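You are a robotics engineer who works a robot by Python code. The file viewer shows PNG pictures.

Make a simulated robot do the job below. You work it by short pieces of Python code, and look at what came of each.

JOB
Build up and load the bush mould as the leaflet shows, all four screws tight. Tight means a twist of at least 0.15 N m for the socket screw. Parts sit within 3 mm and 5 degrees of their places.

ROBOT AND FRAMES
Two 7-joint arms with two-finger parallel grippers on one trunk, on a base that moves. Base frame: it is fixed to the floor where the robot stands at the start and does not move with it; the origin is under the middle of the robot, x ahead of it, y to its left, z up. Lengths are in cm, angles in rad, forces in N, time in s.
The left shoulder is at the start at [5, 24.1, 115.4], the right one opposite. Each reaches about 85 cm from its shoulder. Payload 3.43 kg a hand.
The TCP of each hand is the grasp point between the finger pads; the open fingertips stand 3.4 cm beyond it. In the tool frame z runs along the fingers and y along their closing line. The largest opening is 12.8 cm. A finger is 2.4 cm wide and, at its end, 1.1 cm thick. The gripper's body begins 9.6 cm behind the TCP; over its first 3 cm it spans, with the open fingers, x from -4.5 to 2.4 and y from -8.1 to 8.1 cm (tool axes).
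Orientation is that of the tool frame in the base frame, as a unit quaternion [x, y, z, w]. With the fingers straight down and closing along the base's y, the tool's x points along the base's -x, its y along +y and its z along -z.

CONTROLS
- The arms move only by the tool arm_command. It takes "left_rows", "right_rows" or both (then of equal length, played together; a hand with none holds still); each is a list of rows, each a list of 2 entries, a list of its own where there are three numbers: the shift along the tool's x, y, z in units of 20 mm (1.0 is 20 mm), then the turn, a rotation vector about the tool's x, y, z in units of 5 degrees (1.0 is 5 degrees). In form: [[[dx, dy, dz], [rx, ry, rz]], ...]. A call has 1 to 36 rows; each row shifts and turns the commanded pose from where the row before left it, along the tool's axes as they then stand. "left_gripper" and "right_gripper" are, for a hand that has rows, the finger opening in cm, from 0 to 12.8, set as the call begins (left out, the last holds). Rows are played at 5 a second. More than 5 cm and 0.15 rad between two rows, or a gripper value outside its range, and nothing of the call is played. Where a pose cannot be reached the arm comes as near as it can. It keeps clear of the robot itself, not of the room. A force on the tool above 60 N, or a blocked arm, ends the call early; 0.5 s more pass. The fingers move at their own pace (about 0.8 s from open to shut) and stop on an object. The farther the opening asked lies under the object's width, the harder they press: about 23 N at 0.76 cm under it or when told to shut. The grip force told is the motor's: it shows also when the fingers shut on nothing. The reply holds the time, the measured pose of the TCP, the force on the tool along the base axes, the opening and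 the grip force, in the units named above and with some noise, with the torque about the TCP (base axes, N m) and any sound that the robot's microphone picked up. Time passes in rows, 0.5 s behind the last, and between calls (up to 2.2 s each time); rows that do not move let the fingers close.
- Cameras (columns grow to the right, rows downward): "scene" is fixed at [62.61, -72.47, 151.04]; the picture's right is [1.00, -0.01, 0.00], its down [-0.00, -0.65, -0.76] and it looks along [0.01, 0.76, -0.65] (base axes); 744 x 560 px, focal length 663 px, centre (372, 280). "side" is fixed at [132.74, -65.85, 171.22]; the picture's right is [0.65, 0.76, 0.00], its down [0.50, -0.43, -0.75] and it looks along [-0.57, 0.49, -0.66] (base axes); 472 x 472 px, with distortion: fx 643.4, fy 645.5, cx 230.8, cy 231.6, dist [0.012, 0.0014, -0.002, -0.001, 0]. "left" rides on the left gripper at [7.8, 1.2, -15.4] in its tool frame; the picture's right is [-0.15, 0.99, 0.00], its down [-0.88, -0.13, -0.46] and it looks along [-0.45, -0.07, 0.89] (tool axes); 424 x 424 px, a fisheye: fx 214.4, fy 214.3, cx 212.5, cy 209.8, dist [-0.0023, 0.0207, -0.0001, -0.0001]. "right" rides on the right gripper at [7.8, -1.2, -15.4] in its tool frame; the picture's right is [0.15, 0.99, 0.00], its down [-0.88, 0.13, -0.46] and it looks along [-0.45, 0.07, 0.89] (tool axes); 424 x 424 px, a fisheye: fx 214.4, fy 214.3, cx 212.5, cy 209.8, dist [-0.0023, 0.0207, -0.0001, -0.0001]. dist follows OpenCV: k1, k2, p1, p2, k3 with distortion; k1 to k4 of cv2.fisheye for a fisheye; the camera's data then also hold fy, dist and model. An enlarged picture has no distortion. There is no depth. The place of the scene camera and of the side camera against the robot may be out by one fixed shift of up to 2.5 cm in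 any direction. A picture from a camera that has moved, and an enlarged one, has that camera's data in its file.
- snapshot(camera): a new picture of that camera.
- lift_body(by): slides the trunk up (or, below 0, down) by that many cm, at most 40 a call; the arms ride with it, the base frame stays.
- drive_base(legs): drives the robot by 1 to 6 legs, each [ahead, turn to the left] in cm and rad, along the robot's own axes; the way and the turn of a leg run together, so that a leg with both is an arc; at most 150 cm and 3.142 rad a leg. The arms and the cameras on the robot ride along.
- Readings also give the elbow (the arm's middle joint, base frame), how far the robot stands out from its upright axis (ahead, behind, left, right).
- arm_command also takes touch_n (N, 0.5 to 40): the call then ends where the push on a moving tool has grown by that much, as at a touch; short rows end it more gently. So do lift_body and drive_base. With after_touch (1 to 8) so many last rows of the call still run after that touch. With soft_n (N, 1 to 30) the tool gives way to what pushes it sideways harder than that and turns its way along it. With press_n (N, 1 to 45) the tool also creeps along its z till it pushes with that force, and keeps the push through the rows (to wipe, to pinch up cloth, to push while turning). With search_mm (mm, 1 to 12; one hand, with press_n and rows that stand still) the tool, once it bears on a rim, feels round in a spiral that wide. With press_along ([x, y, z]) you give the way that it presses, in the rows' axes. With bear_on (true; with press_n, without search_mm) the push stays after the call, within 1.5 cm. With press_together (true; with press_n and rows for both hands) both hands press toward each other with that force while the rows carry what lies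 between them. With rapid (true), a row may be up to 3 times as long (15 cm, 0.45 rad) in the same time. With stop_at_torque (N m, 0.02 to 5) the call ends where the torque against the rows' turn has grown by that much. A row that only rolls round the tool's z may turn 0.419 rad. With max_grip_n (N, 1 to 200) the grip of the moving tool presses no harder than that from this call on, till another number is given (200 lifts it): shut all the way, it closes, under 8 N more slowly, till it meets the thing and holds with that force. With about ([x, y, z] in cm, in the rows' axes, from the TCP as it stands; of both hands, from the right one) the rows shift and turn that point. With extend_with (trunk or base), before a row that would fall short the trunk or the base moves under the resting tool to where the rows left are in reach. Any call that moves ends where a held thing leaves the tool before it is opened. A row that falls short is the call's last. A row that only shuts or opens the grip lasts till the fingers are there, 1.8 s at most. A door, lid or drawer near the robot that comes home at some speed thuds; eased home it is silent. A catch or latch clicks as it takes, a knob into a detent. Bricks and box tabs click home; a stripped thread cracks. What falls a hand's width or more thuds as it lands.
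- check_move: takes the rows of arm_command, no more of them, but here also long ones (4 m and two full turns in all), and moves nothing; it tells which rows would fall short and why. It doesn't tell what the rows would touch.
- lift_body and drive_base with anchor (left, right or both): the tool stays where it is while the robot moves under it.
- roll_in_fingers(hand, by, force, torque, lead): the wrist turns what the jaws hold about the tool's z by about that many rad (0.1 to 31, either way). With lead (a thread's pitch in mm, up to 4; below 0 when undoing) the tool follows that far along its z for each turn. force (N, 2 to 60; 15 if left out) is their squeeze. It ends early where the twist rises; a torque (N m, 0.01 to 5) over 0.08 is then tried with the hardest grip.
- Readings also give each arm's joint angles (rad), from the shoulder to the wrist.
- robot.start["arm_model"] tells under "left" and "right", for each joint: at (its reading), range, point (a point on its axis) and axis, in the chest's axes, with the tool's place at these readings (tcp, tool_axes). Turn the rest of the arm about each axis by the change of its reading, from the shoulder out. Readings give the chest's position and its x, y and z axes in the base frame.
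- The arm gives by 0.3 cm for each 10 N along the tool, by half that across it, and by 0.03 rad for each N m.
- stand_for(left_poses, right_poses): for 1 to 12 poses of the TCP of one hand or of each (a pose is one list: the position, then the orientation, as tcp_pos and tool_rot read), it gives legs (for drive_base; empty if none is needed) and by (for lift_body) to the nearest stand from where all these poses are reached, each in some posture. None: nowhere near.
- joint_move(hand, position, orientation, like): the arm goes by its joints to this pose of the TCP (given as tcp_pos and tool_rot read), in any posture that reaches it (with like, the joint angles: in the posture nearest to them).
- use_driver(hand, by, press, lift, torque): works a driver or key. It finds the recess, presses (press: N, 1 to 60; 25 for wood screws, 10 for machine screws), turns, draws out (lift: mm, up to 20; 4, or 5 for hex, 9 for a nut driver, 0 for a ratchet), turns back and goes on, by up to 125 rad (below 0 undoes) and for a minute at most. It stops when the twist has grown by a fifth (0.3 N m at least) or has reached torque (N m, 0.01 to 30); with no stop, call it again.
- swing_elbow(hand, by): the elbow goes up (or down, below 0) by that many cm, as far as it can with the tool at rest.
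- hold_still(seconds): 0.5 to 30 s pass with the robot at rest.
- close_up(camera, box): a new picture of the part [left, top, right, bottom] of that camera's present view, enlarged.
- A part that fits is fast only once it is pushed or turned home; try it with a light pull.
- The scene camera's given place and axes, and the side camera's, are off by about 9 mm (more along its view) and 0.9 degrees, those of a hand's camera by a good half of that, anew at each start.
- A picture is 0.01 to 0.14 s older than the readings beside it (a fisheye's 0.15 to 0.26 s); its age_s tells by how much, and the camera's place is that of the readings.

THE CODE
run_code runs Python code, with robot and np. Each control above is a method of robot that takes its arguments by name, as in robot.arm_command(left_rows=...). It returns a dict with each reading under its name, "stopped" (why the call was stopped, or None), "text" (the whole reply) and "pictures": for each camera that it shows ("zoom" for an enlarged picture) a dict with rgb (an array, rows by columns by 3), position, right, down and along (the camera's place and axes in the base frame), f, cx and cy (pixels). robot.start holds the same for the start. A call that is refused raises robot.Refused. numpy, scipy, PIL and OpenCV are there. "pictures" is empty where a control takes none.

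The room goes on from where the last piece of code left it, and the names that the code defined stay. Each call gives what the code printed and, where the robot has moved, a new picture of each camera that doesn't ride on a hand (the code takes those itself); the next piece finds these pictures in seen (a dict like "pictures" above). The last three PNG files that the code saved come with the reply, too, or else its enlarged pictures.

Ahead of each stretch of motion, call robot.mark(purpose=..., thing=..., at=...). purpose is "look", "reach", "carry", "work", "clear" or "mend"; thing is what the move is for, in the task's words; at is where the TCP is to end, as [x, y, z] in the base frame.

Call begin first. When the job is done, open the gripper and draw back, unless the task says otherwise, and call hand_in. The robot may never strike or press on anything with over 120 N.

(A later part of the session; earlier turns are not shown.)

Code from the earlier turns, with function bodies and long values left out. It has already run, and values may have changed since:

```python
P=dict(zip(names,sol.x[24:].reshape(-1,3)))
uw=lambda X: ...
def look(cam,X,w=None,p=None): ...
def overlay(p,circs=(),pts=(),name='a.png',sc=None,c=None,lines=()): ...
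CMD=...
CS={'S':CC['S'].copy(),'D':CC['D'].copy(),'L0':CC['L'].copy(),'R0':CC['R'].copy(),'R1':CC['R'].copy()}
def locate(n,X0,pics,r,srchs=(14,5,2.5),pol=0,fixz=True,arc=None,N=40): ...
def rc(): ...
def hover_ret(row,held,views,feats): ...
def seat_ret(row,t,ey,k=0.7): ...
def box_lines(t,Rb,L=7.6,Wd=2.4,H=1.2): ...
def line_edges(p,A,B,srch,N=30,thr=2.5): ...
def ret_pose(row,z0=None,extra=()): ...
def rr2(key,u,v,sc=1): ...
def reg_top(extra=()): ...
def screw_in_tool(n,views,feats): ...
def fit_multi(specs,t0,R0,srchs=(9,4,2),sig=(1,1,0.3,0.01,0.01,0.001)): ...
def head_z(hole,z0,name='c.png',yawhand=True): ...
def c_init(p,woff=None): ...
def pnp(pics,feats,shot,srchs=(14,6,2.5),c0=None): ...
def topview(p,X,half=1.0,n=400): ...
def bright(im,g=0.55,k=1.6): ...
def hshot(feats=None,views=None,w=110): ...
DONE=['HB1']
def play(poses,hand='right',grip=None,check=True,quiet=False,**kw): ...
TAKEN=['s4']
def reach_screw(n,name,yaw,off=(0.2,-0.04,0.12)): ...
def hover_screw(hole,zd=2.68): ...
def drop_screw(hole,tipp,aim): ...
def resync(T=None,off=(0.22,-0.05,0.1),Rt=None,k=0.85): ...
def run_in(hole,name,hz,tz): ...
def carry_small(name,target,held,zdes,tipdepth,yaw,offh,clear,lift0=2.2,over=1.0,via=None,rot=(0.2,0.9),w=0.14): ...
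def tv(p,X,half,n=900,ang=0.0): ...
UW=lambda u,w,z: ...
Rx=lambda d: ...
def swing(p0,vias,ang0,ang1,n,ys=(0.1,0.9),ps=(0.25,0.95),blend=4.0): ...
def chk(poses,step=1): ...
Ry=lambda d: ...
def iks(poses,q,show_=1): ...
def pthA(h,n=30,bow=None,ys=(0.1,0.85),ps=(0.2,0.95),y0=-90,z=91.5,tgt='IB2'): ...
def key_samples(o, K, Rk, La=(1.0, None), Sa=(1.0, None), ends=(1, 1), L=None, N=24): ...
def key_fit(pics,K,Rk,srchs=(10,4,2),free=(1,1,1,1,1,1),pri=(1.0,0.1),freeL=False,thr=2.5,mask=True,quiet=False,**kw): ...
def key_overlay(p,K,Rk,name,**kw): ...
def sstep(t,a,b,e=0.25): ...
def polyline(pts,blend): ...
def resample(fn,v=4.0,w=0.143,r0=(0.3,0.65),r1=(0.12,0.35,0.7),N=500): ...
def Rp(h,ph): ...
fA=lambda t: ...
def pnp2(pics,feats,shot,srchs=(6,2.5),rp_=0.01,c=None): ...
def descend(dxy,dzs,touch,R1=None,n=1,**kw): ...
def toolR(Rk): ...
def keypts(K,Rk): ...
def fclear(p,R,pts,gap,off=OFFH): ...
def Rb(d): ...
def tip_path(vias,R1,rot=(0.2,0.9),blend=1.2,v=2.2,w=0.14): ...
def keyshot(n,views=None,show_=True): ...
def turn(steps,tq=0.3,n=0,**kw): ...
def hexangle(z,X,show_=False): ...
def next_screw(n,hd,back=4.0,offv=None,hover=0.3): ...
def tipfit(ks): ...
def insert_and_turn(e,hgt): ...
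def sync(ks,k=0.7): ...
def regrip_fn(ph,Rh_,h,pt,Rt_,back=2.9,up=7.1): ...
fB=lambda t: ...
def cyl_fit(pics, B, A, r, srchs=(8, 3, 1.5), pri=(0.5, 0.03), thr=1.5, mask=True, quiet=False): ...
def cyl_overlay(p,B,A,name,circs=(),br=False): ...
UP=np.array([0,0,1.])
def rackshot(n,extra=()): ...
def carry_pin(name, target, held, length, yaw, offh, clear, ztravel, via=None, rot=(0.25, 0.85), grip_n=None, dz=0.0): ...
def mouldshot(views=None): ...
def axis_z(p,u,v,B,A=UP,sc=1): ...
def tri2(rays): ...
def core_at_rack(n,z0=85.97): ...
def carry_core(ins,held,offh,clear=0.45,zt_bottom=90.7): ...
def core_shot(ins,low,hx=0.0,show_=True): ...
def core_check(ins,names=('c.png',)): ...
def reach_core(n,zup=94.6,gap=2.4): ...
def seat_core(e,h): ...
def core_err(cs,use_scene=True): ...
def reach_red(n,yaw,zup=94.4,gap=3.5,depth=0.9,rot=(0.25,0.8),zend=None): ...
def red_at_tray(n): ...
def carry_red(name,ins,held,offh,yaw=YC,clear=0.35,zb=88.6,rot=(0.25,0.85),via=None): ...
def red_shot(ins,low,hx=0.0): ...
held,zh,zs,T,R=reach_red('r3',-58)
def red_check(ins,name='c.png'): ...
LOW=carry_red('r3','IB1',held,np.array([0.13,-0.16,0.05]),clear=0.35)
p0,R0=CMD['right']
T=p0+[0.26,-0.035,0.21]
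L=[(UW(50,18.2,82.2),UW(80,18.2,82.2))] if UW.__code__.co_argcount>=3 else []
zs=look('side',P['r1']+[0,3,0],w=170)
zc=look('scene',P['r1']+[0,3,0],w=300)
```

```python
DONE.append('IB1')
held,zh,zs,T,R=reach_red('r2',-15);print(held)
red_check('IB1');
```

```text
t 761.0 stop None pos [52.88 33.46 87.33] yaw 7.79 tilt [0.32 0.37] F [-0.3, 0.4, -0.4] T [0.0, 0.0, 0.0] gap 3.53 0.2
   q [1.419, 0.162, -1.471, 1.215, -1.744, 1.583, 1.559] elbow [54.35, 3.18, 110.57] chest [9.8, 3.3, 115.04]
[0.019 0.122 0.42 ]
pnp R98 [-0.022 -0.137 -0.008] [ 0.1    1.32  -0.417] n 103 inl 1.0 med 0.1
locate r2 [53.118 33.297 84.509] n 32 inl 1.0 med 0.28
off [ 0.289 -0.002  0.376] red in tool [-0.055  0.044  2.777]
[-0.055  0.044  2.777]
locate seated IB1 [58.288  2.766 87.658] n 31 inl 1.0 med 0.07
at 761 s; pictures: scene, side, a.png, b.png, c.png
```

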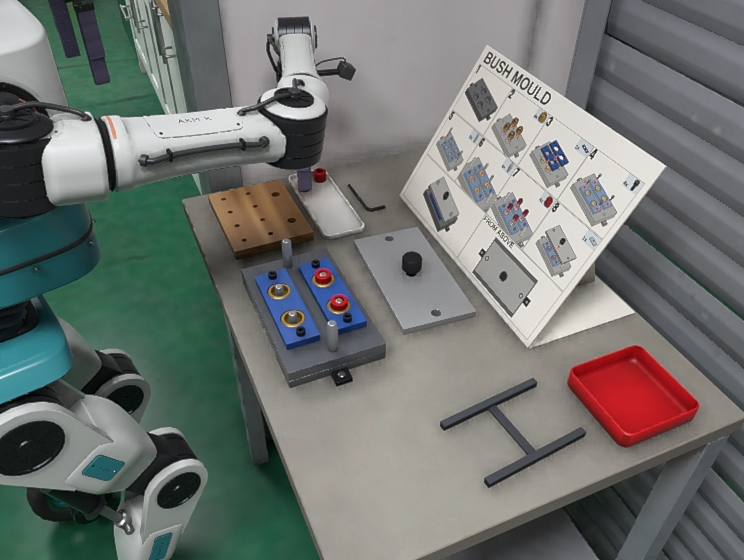

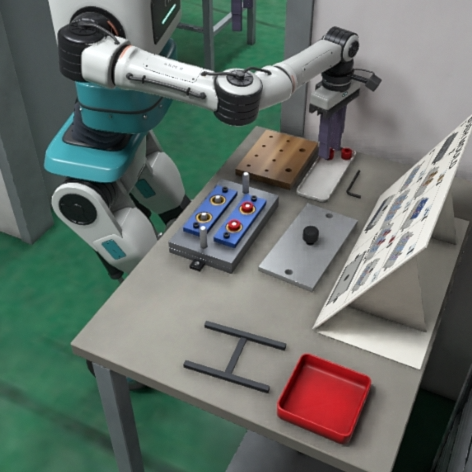

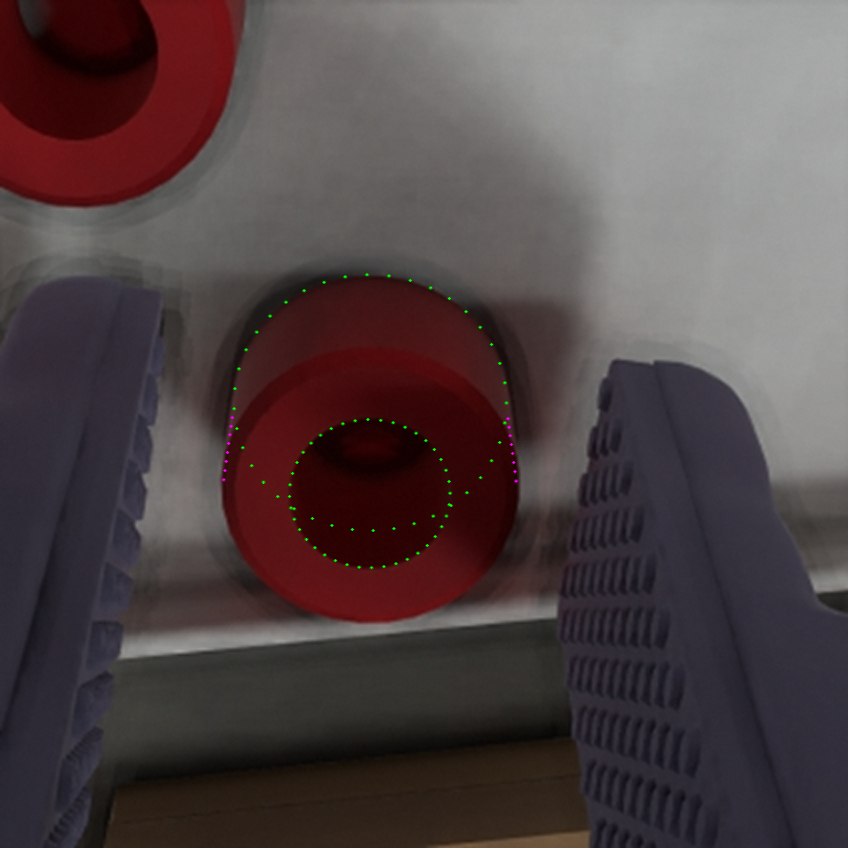

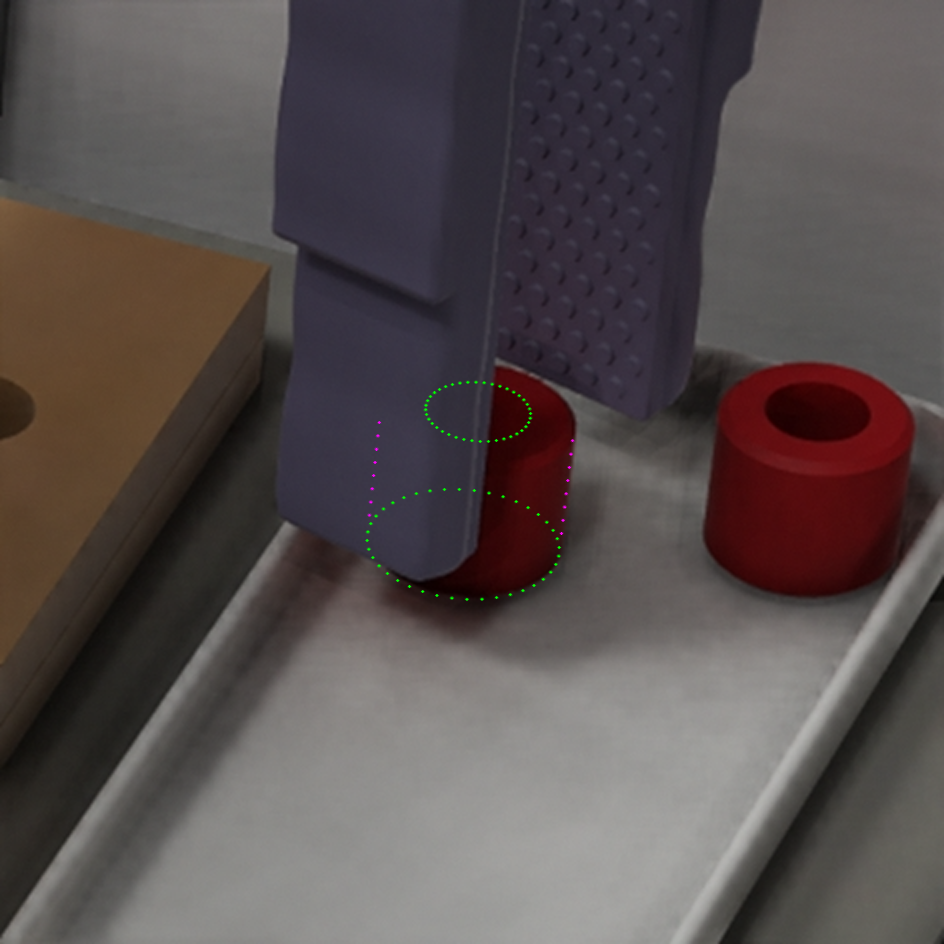

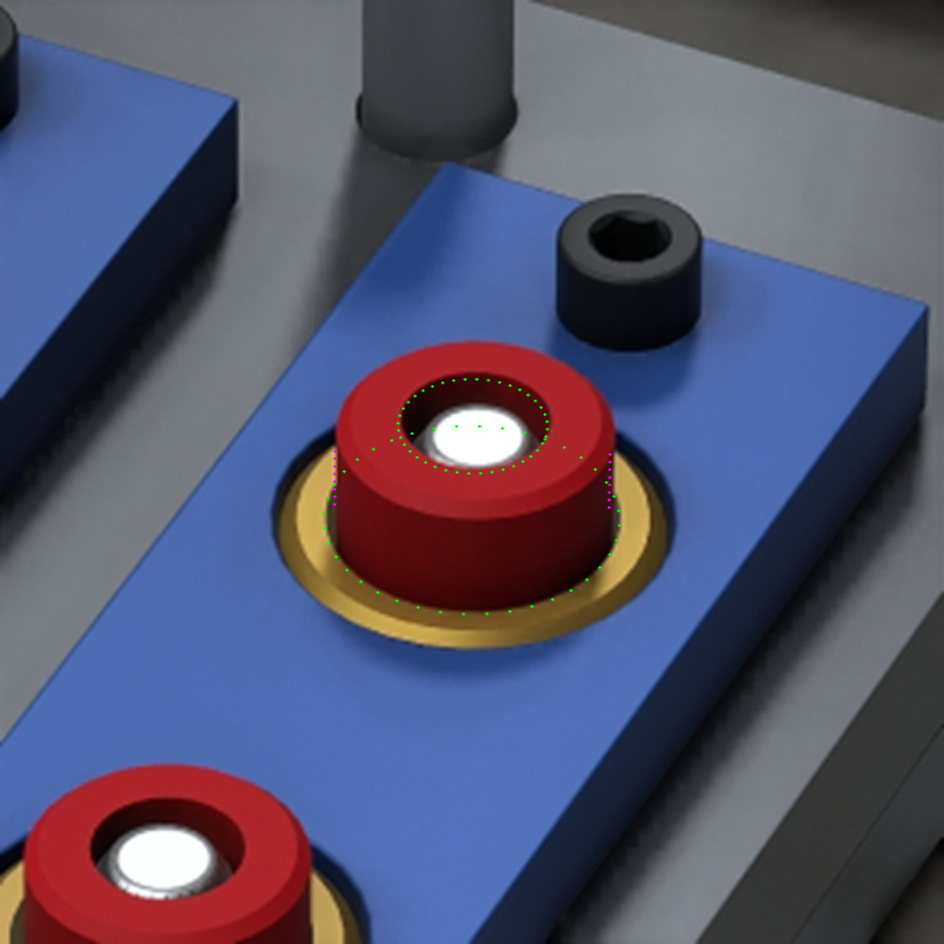

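```python
p0,R0=CMD['right']
r=play([(p0+[0,0,-0.22],R0)],quiet=True)
held=held-[0,0,0.2]
LOW=carry_red('r2','IA2',held,np.array([0.1,-0.06,0.0]),clear=0.35,zb=90.7);e=red_shot('IA2',LOW,held[0])
```

```text
t 766.5 stop None pos [53.95 -5.33 92.31] yaw -35.28 tilt [0.32 0.26] F [0.8, -0.1, -0.1] T [-0.01, 0.02, 0.01] gap 2.3 12.4
   q [1.312, 1.518, -1.276, 2.375, -1.559, 1.602, 2.119] elbow [49.92, -35.28, 115.11] chest [9.81, 3.3, 115.04]
16 [-0.175 -0.002  0.163]
pnp R99 [-0.119 -0.228 -0.011] [ 0.034  0.043 -2.309] n 66 inl 0.98 med 0.1
off [-0.004 -0.128  0.151] tilt [0.268 0.161]
bottom by tool [-0.082 -0.055  0.501]
locate top [54.096 -5.423 89.751] n 75 inl 1.0 med 0.24
err [-0.074 -0.06   0.531] in tool [-0.046 -0.     2.547]
at 767 s; pictures: scene, side, a.png, b.png, c.png
```

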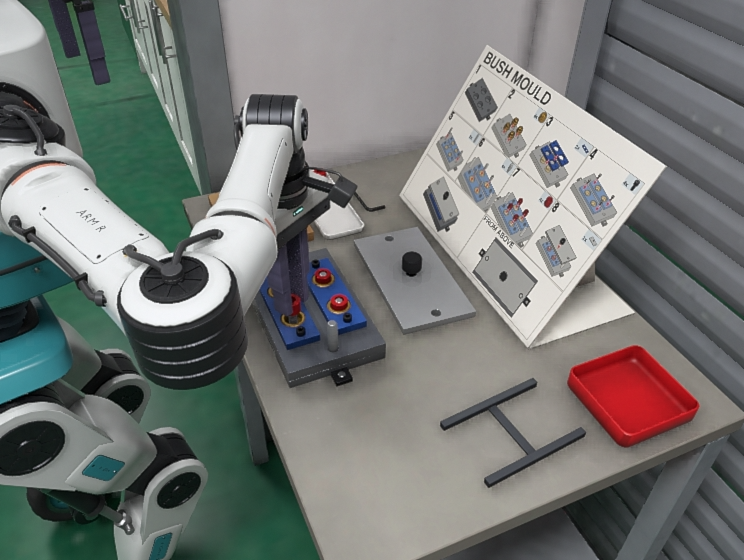

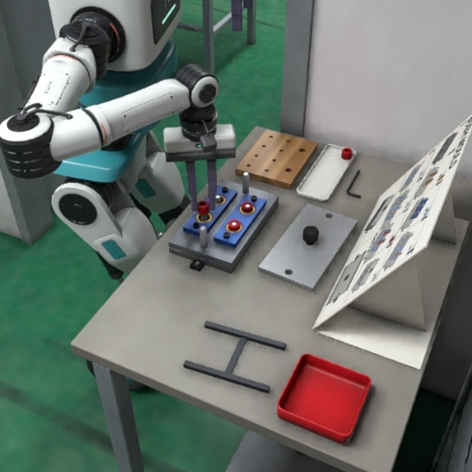

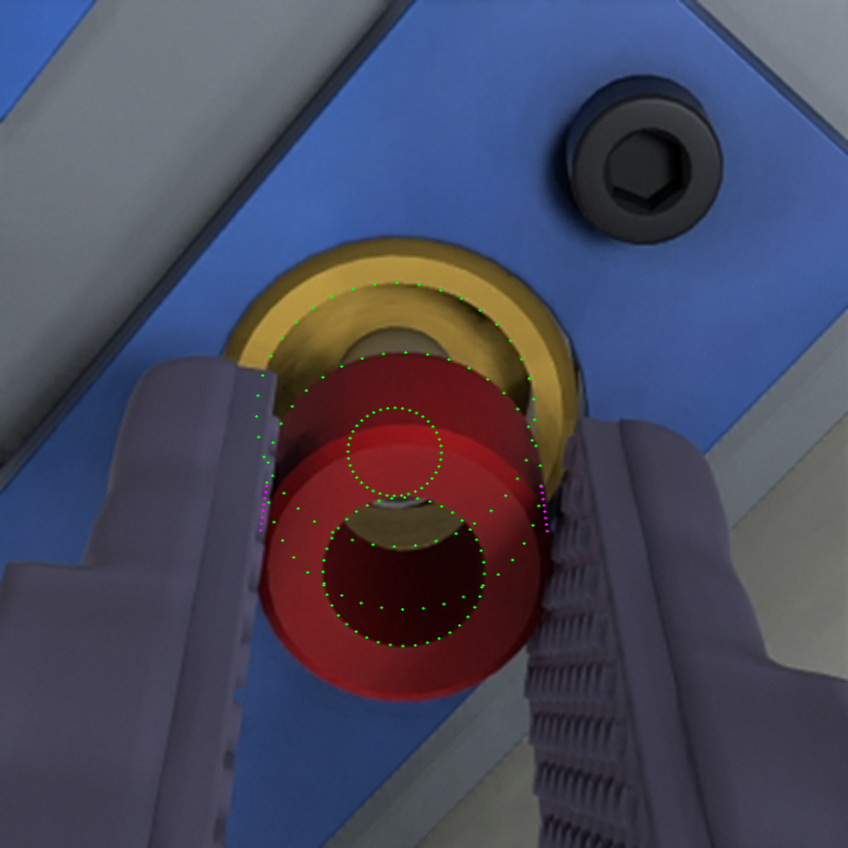

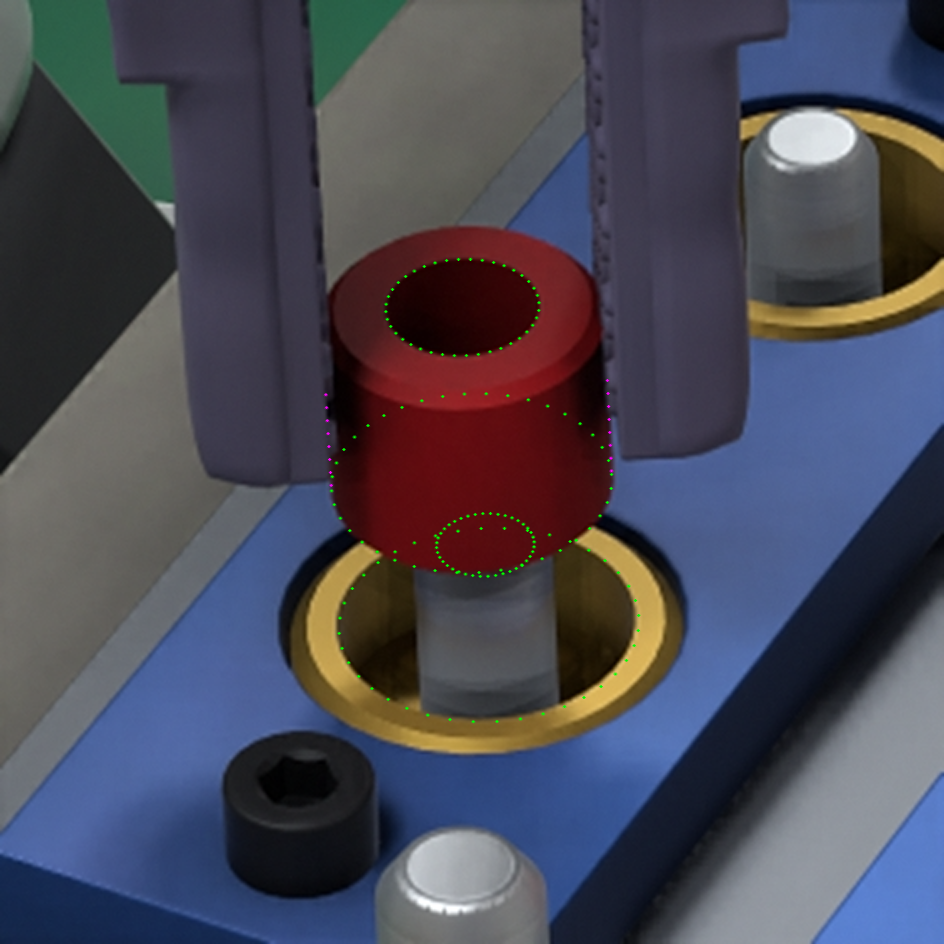

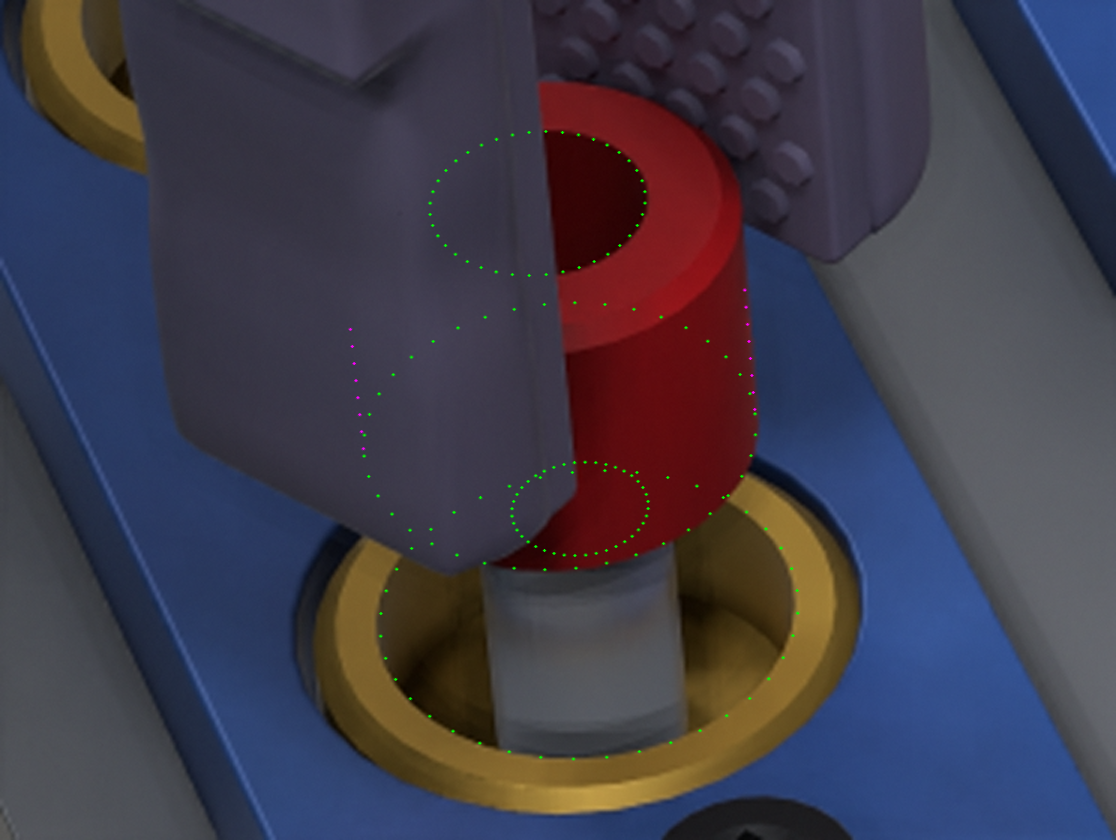

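```python
p0=CMD['right'][0]
robot.mark(purpose='carry',thing='red bush',at=list(map(float,p0+[0.03,0.04,-2.47])))
r=descend((0.03,0.04),[0.37,0.45,0.45,0.4,0.35,0.25,0.2],7,n=2);print(rc(),CMD['right'][0]-p0)
e=red_shot('IA2',LOW,held[0])
```

```text
t 768.5 stop None pos [54.04 -5.17 89.8 ] yaw -35.28 tilt [0.43 0.22] F [-0.5, -0.2, 1.4] T [0.03, -0.02, -0.04] gap 2.3 12.3
   q [1.255, 1.511, -1.316, 2.368, -1.634, 1.538, 2.121] elbow [50.08, -35.1, 114.76] chest [9.8, 3.3, 115.04]
[-0.115  0.118  0.123] [ 0.03  0.04 -2.47]
pnp R100 [ 0.087 -0.005 -0.011] [ 0.053  0.081 -0.96 ] n 60 inl 1.0 med 0.07
off [ 0.122 -0.039  0.208] tilt [0.283 0.161]
bottom by tool [ 0.075  0.074 -1.912]
locate top [54.263 -5.299 87.347] n 70 inl 0.91 med 0.24
err [ 0.093  0.063 -1.873] in tool [-0.033 -0.002  2.538]
at 769 s; pictures: scene, side, a.png, b.png, c.png
```

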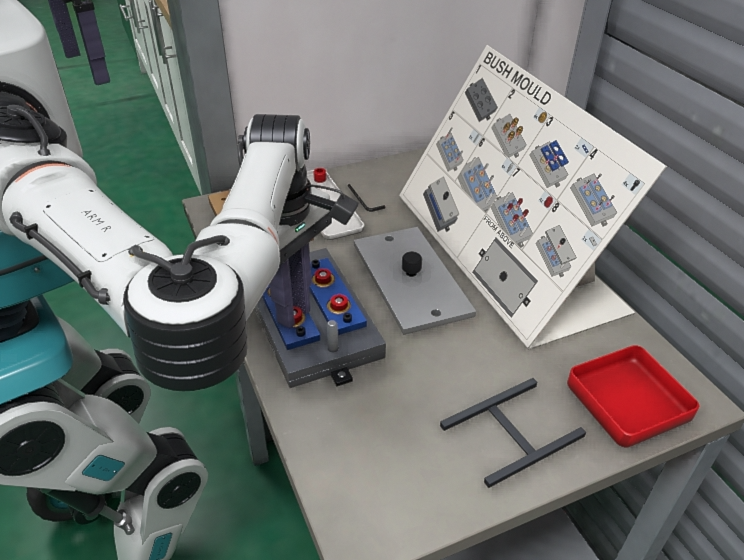

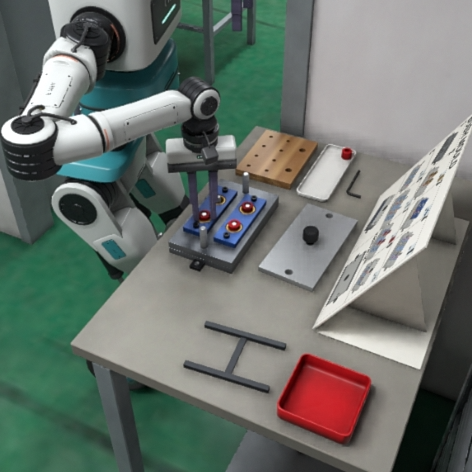

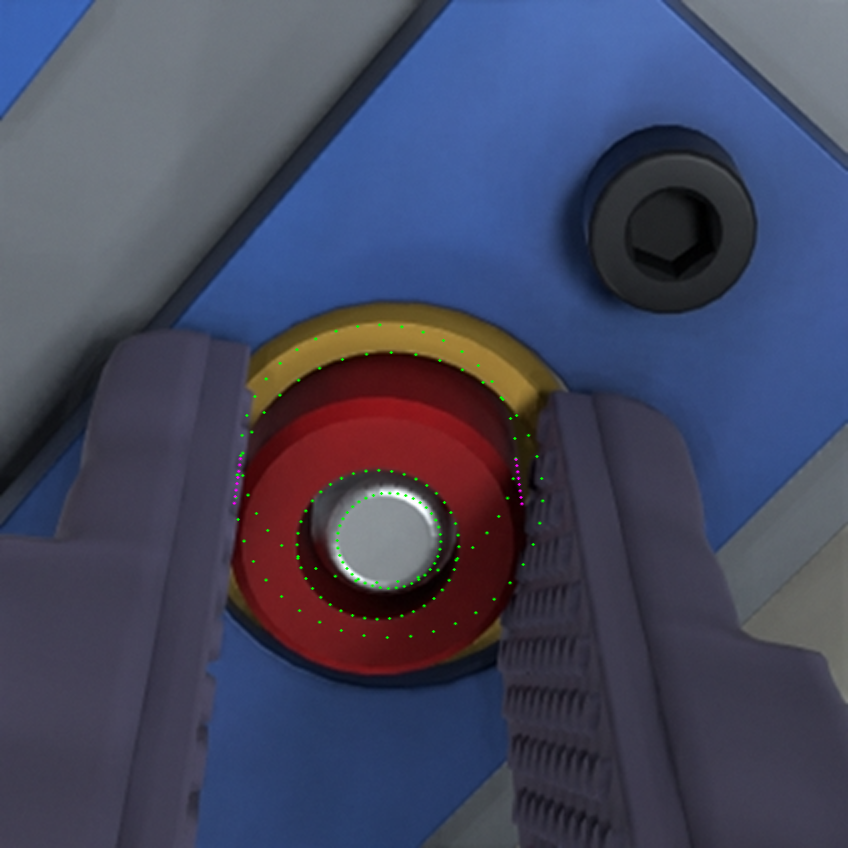

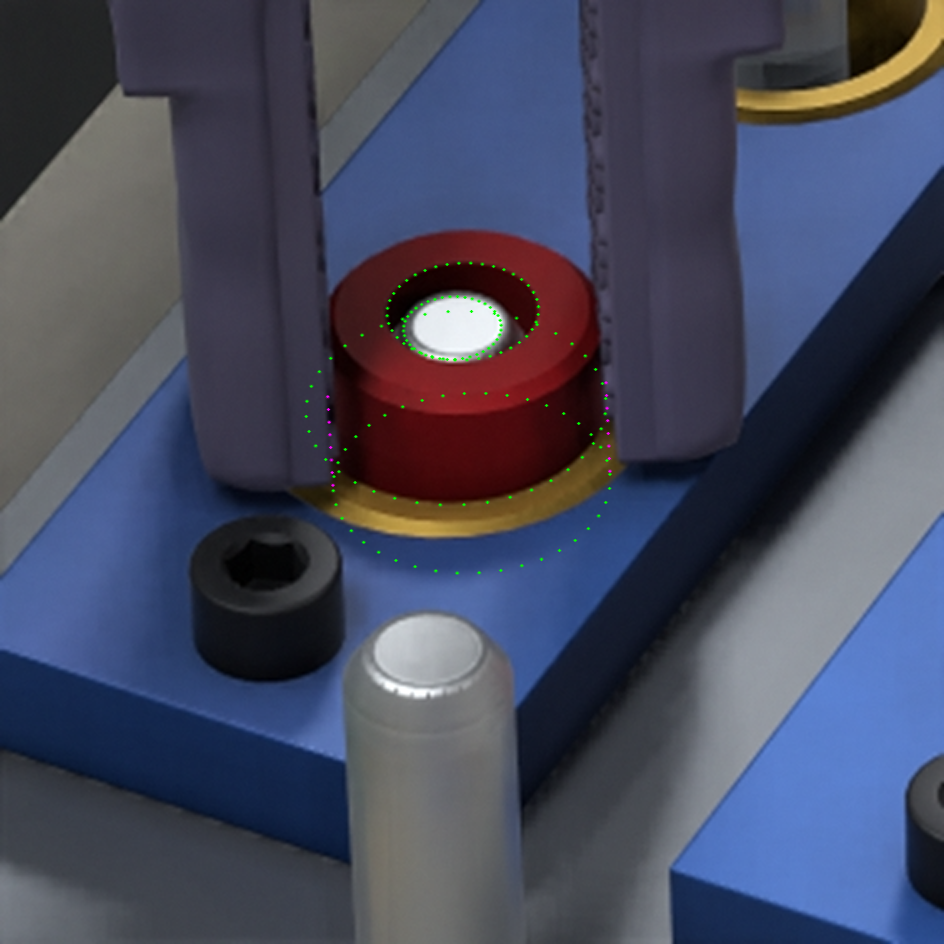

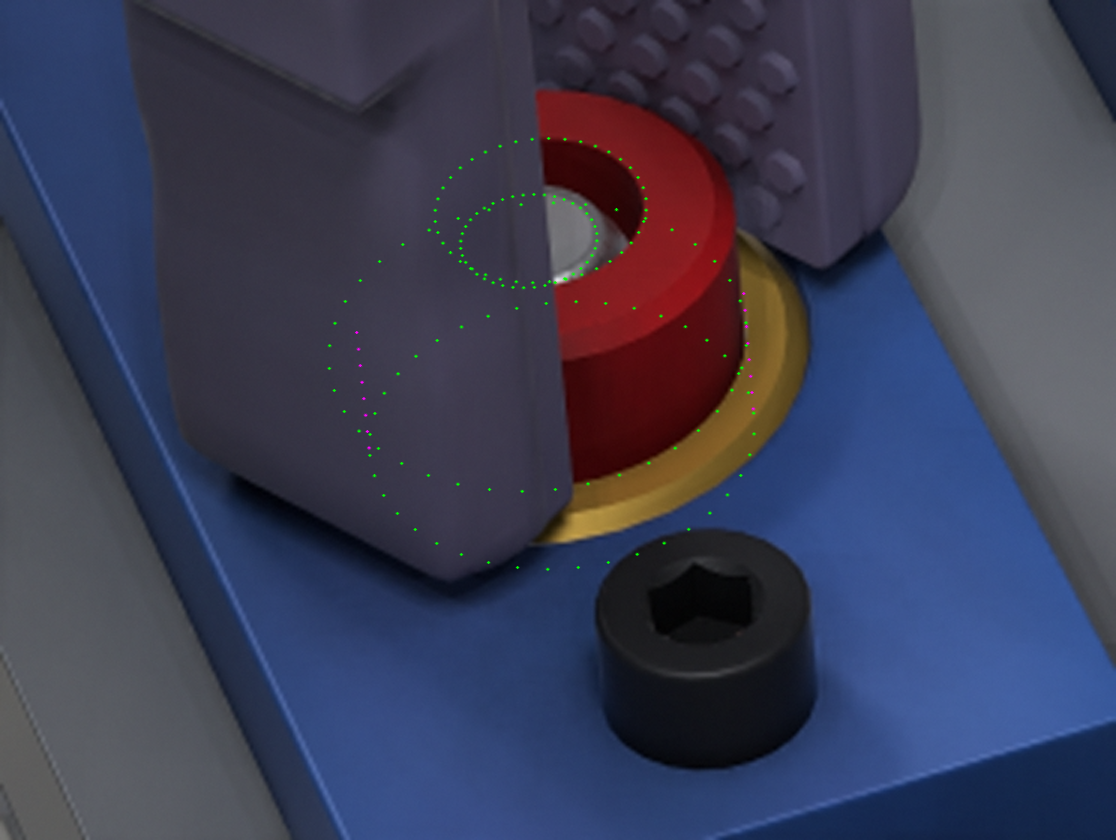

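```python
DONE.append('IA2')
def red_at_tray(n):
    p,sh,T,R=hshot([k for k in('r1','r2','r3','r4','lH1','lH2','IA1','IB1') if k not in DONE and k not in TAKEN],[P[n],P['lH1'],P['lH2']],w=110)
    zh=look('right',P[n]-[0,0,0.5],w=71,p=p);zh['shot']=sh;zs=look('side',P[n]-[0,0,0.8],w=50);zs['shot']='D'
    B=locate(n,P[n],[zh],0.65,srchs=(10,4,2),pol=1)
    held=R.T@(B-T);print('off',T-CMD['right'][0],'red in tool',held)
    for z,nm in((zh,'a.png'),(zs,'b.png')):
        z['rng']=[(-1.7,-0.3,1.2)];cyl_overlay(z,B,UP,nm,[(B,0.65),(B-[0,0,2.0],1.2)])
    return held,zh,zs,T,R
held,zh,zs,T,R=reach_red('r1',-75,depth=1.0);print(held)
red_check('IA2');
```

```text
t 772.7 stop None pos [55.74 36.56 87.15] yaw -52.31 tilt [0.15 0.31] F [0.3, 0.6, 0.8] T [-0.01, -0.03, -0.01] gap 3.51 0.1
   q [1.417, 0.033, -1.443, 0.913, -1.768, 1.567, 2.435] elbow [52.1, 6.76, 111.15] chest [9.69, 3.28, 115.6]
[0.114 0.055 0.34 ]
pnp R101 [-0.042 -0.148  0.033] [ 0.019 -0.011 -0.002] n 24 inl 1.0 med 0.02
locate r1 [55.898 36.455 84.509] n 39 inl 1.0 med 0.12
off [ 0.311 -0.087  0.256] red in tool [-0.047  0.016  2.558]
[-0.047  0.016  2.558]
locate seated IA2 [54.617 -5.563 87.714] n 33 inl 0.94 med 0.09
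at 773 s; pictures: scene, side, a.png, b.png, c.png
```

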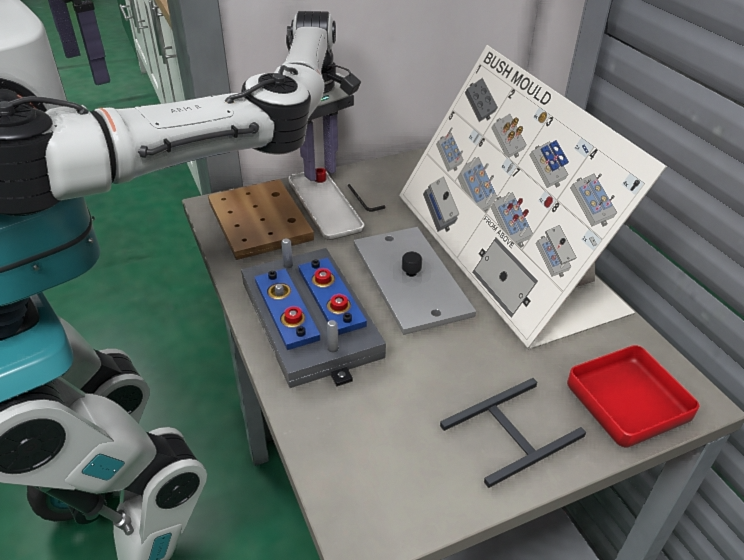

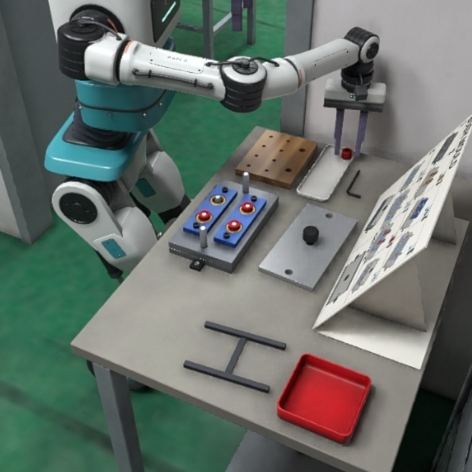

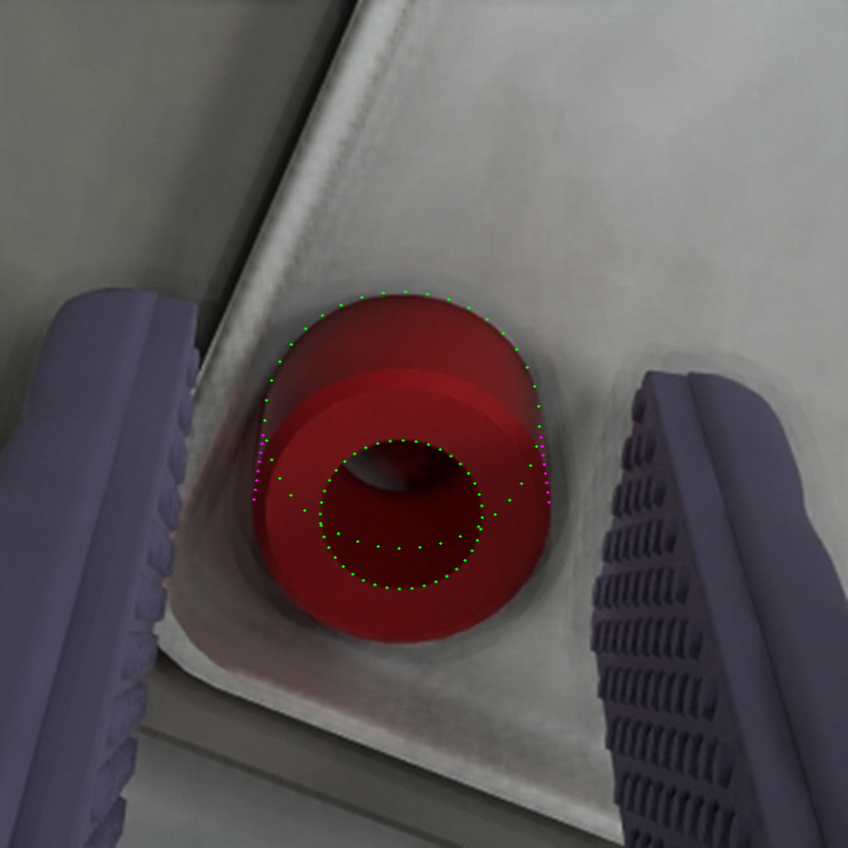

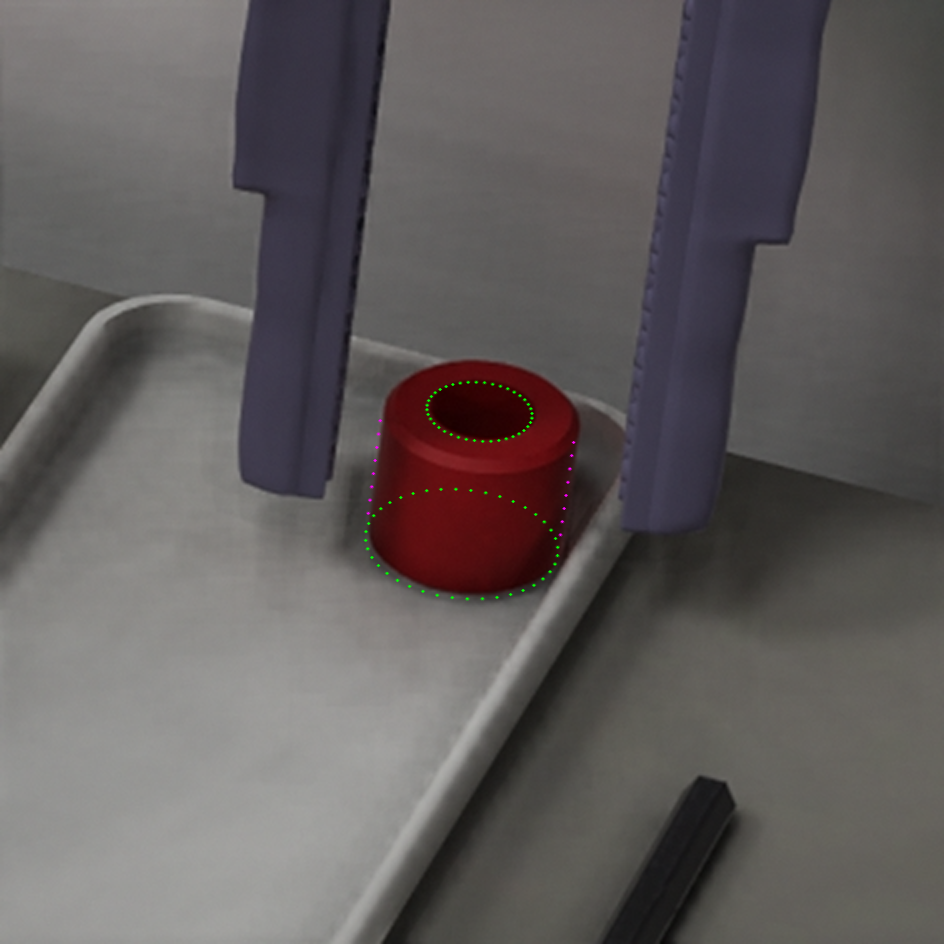

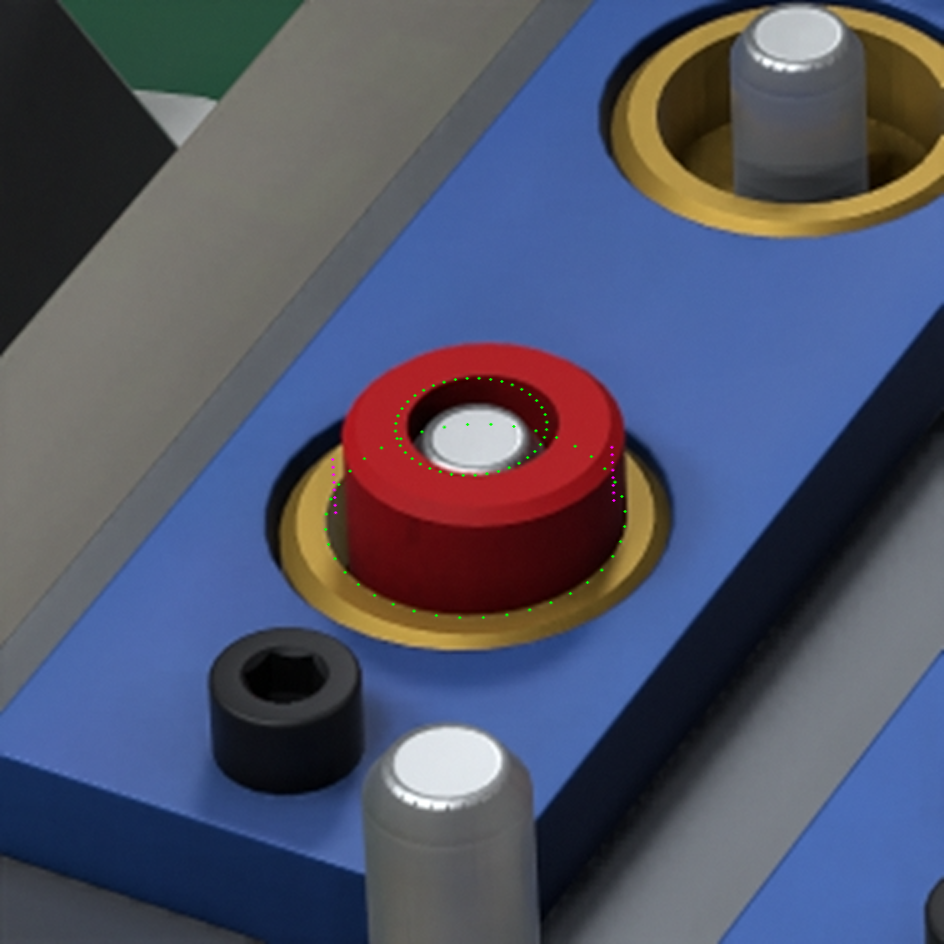

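```python
LOW=carry_red('r1','IA1',held,np.array([0.15,-0.14,0.1]),clear=0.35,zb=90.7);e=red_shot('IA1',LOW,held[0])
```

```text
t 777.7 stop None pos [51.59  0.46 92.3 ] yaw -35.28 tilt [0.1  0.33] F [0.5, -0.6, -0.5] T [-0.02, 0.01, 0.0] gap 2.39 13.2
   q [1.299, 1.271, -1.264, 2.37, -1.595, 1.658, 2.354] elbow [54.59, -29.37, 113.33] chest [9.69, 3.28, 115.6]
16 [-0.049 -0.027  0.272]
pnp R102 [-0.003 -0.018 -0.151] [-0.171 -0.182 -1.83 ] n 90 inl 0.99 med 0.1
off [ 0.116 -0.105  0.245] tilt [0.062 0.167]
bottom by tool [-0.029  0.048  0.495]
locate top [51.664  0.457 89.599] n 74 inl 0.96 med 0.18
err [-0.085  0.089  0.379] in tool [-0.116 -0.     2.674]
at 778 s; pictures: scene, side, a.png, b.png, c.png
```

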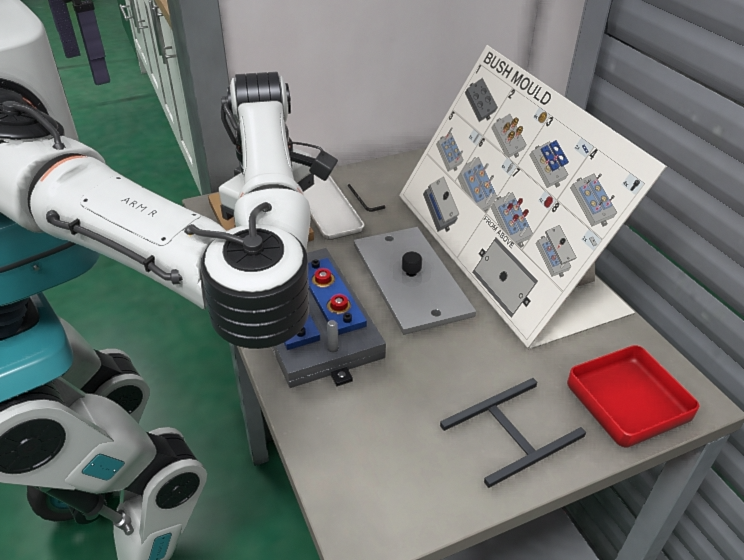

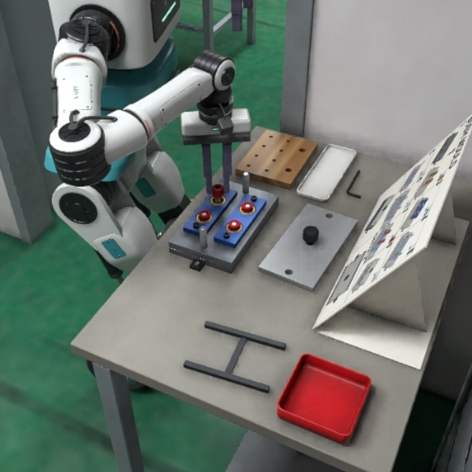

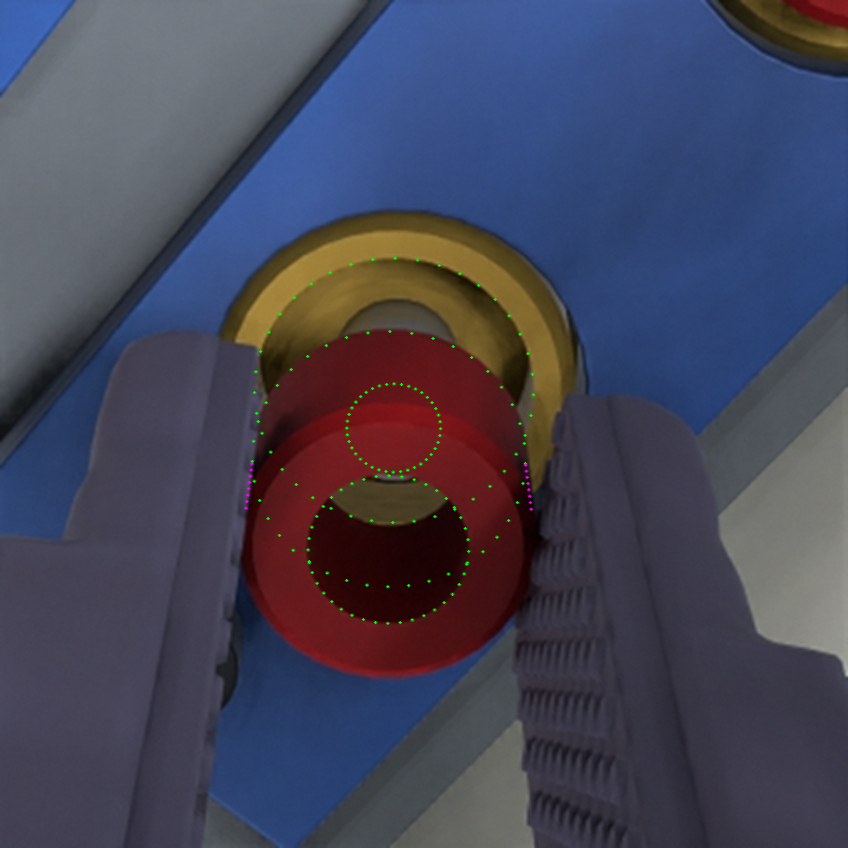

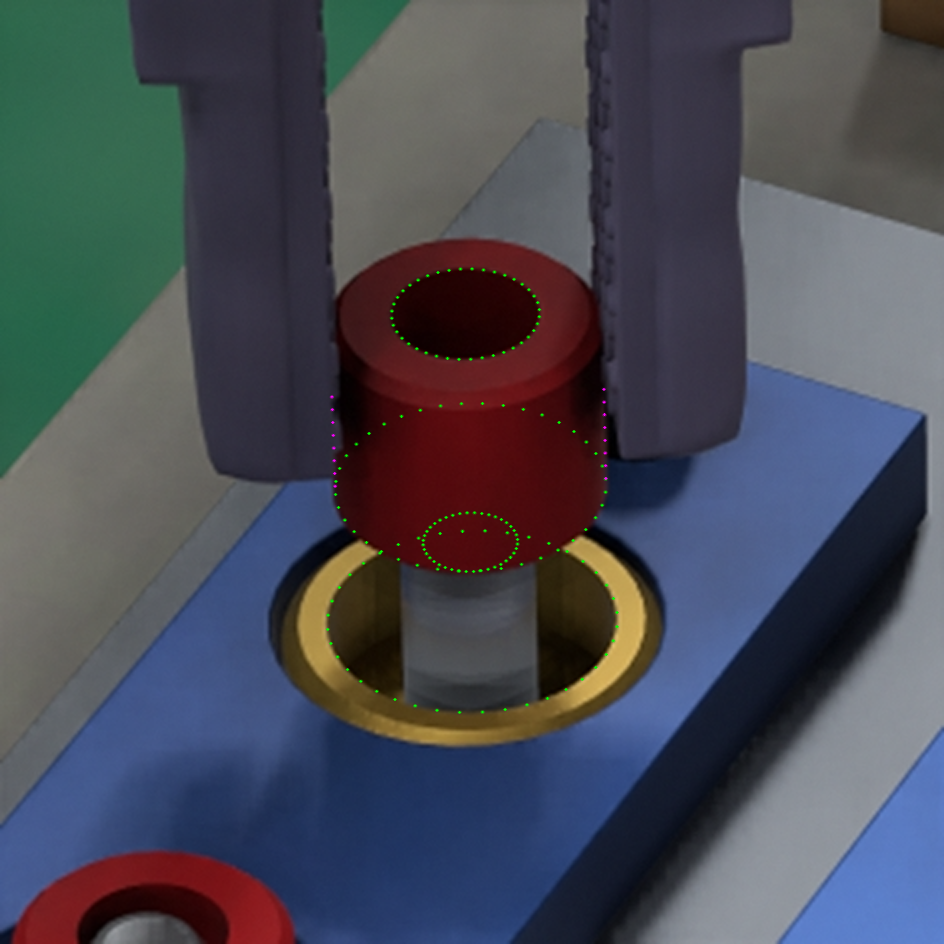

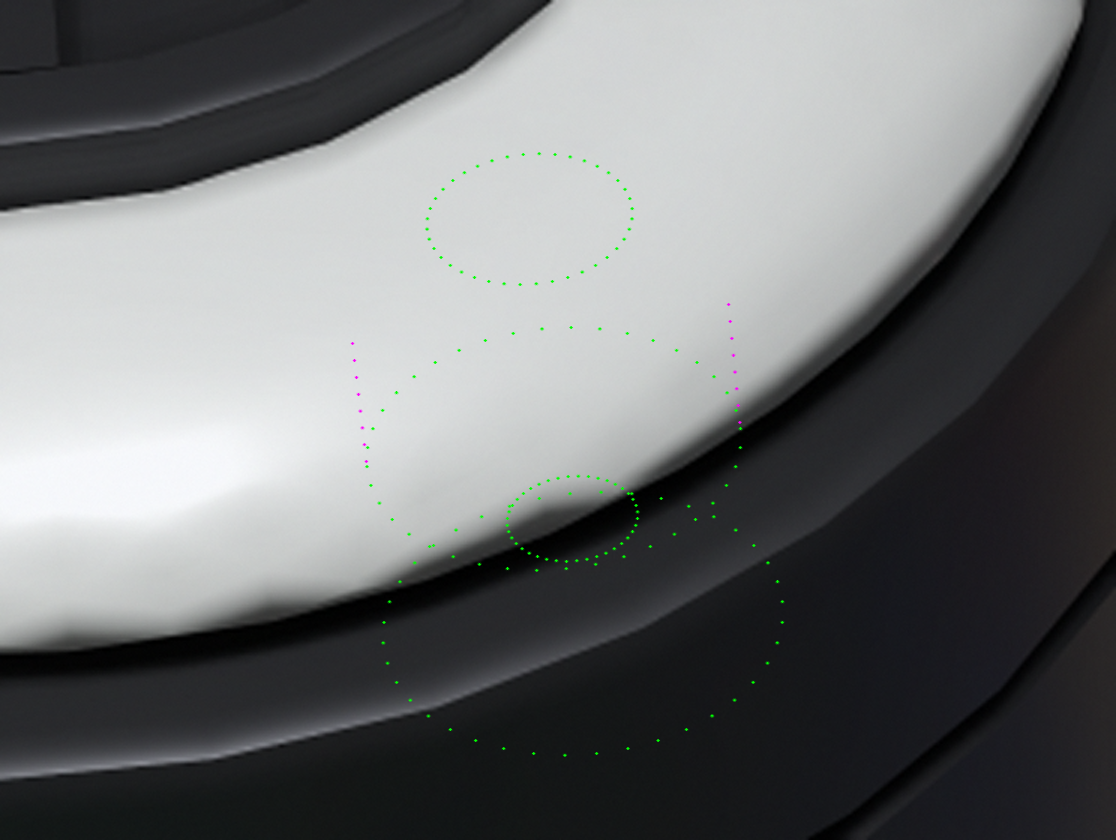

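```python
p0=CMD['right'][0]
robot.mark(purpose='carry',thing='red bush',at=list(map(float,p0+[0.02,-0.09,-2.4])))
r=descend((0.02,-0.09),[0.3,0.45,0.45,0.4,0.35,0.25,0.2],7,n=2);print(rc(),CMD['right'][0]-p0)
e=red_shot('IA1',LOW,held[0])
```

```text
t 779.7 stop None pos [51.65  0.58 89.8 ] yaw -35.28 tilt [0.21 0.29] F [0.2, -1.3, 4.2] T [-0.02, 0.02, -0.02] gap 2.39 13.0
   q [1.243, 1.272, -1.297, 2.365, -1.669, 1.606, 2.344] elbow [54.25, -29.29, 112.72] chest [9.67, 3.27, 115.6]
[-0.009  0.183  0.172] [ 0.02 -0.09 -2.4 ]
pnp R103 [-0.013 -0.051 -0.067] [-0.069 -0.143 -0.541] n 109 inl 1.0 med 0.09
off [ 0.214 -0.025  0.324] tilt [0.099 0.23 ]
bottom by tool [ 0.092  0.044 -1.826]
locate top [51.784  0.438 87.31 ] n 66 inl 0.97 med 0.29
err [ 0.037  0.073 -1.91 ] in tool [-0.108  0.008  2.642]
at 780 s; pictures: scene, side, a.png, b.png, c.png
```

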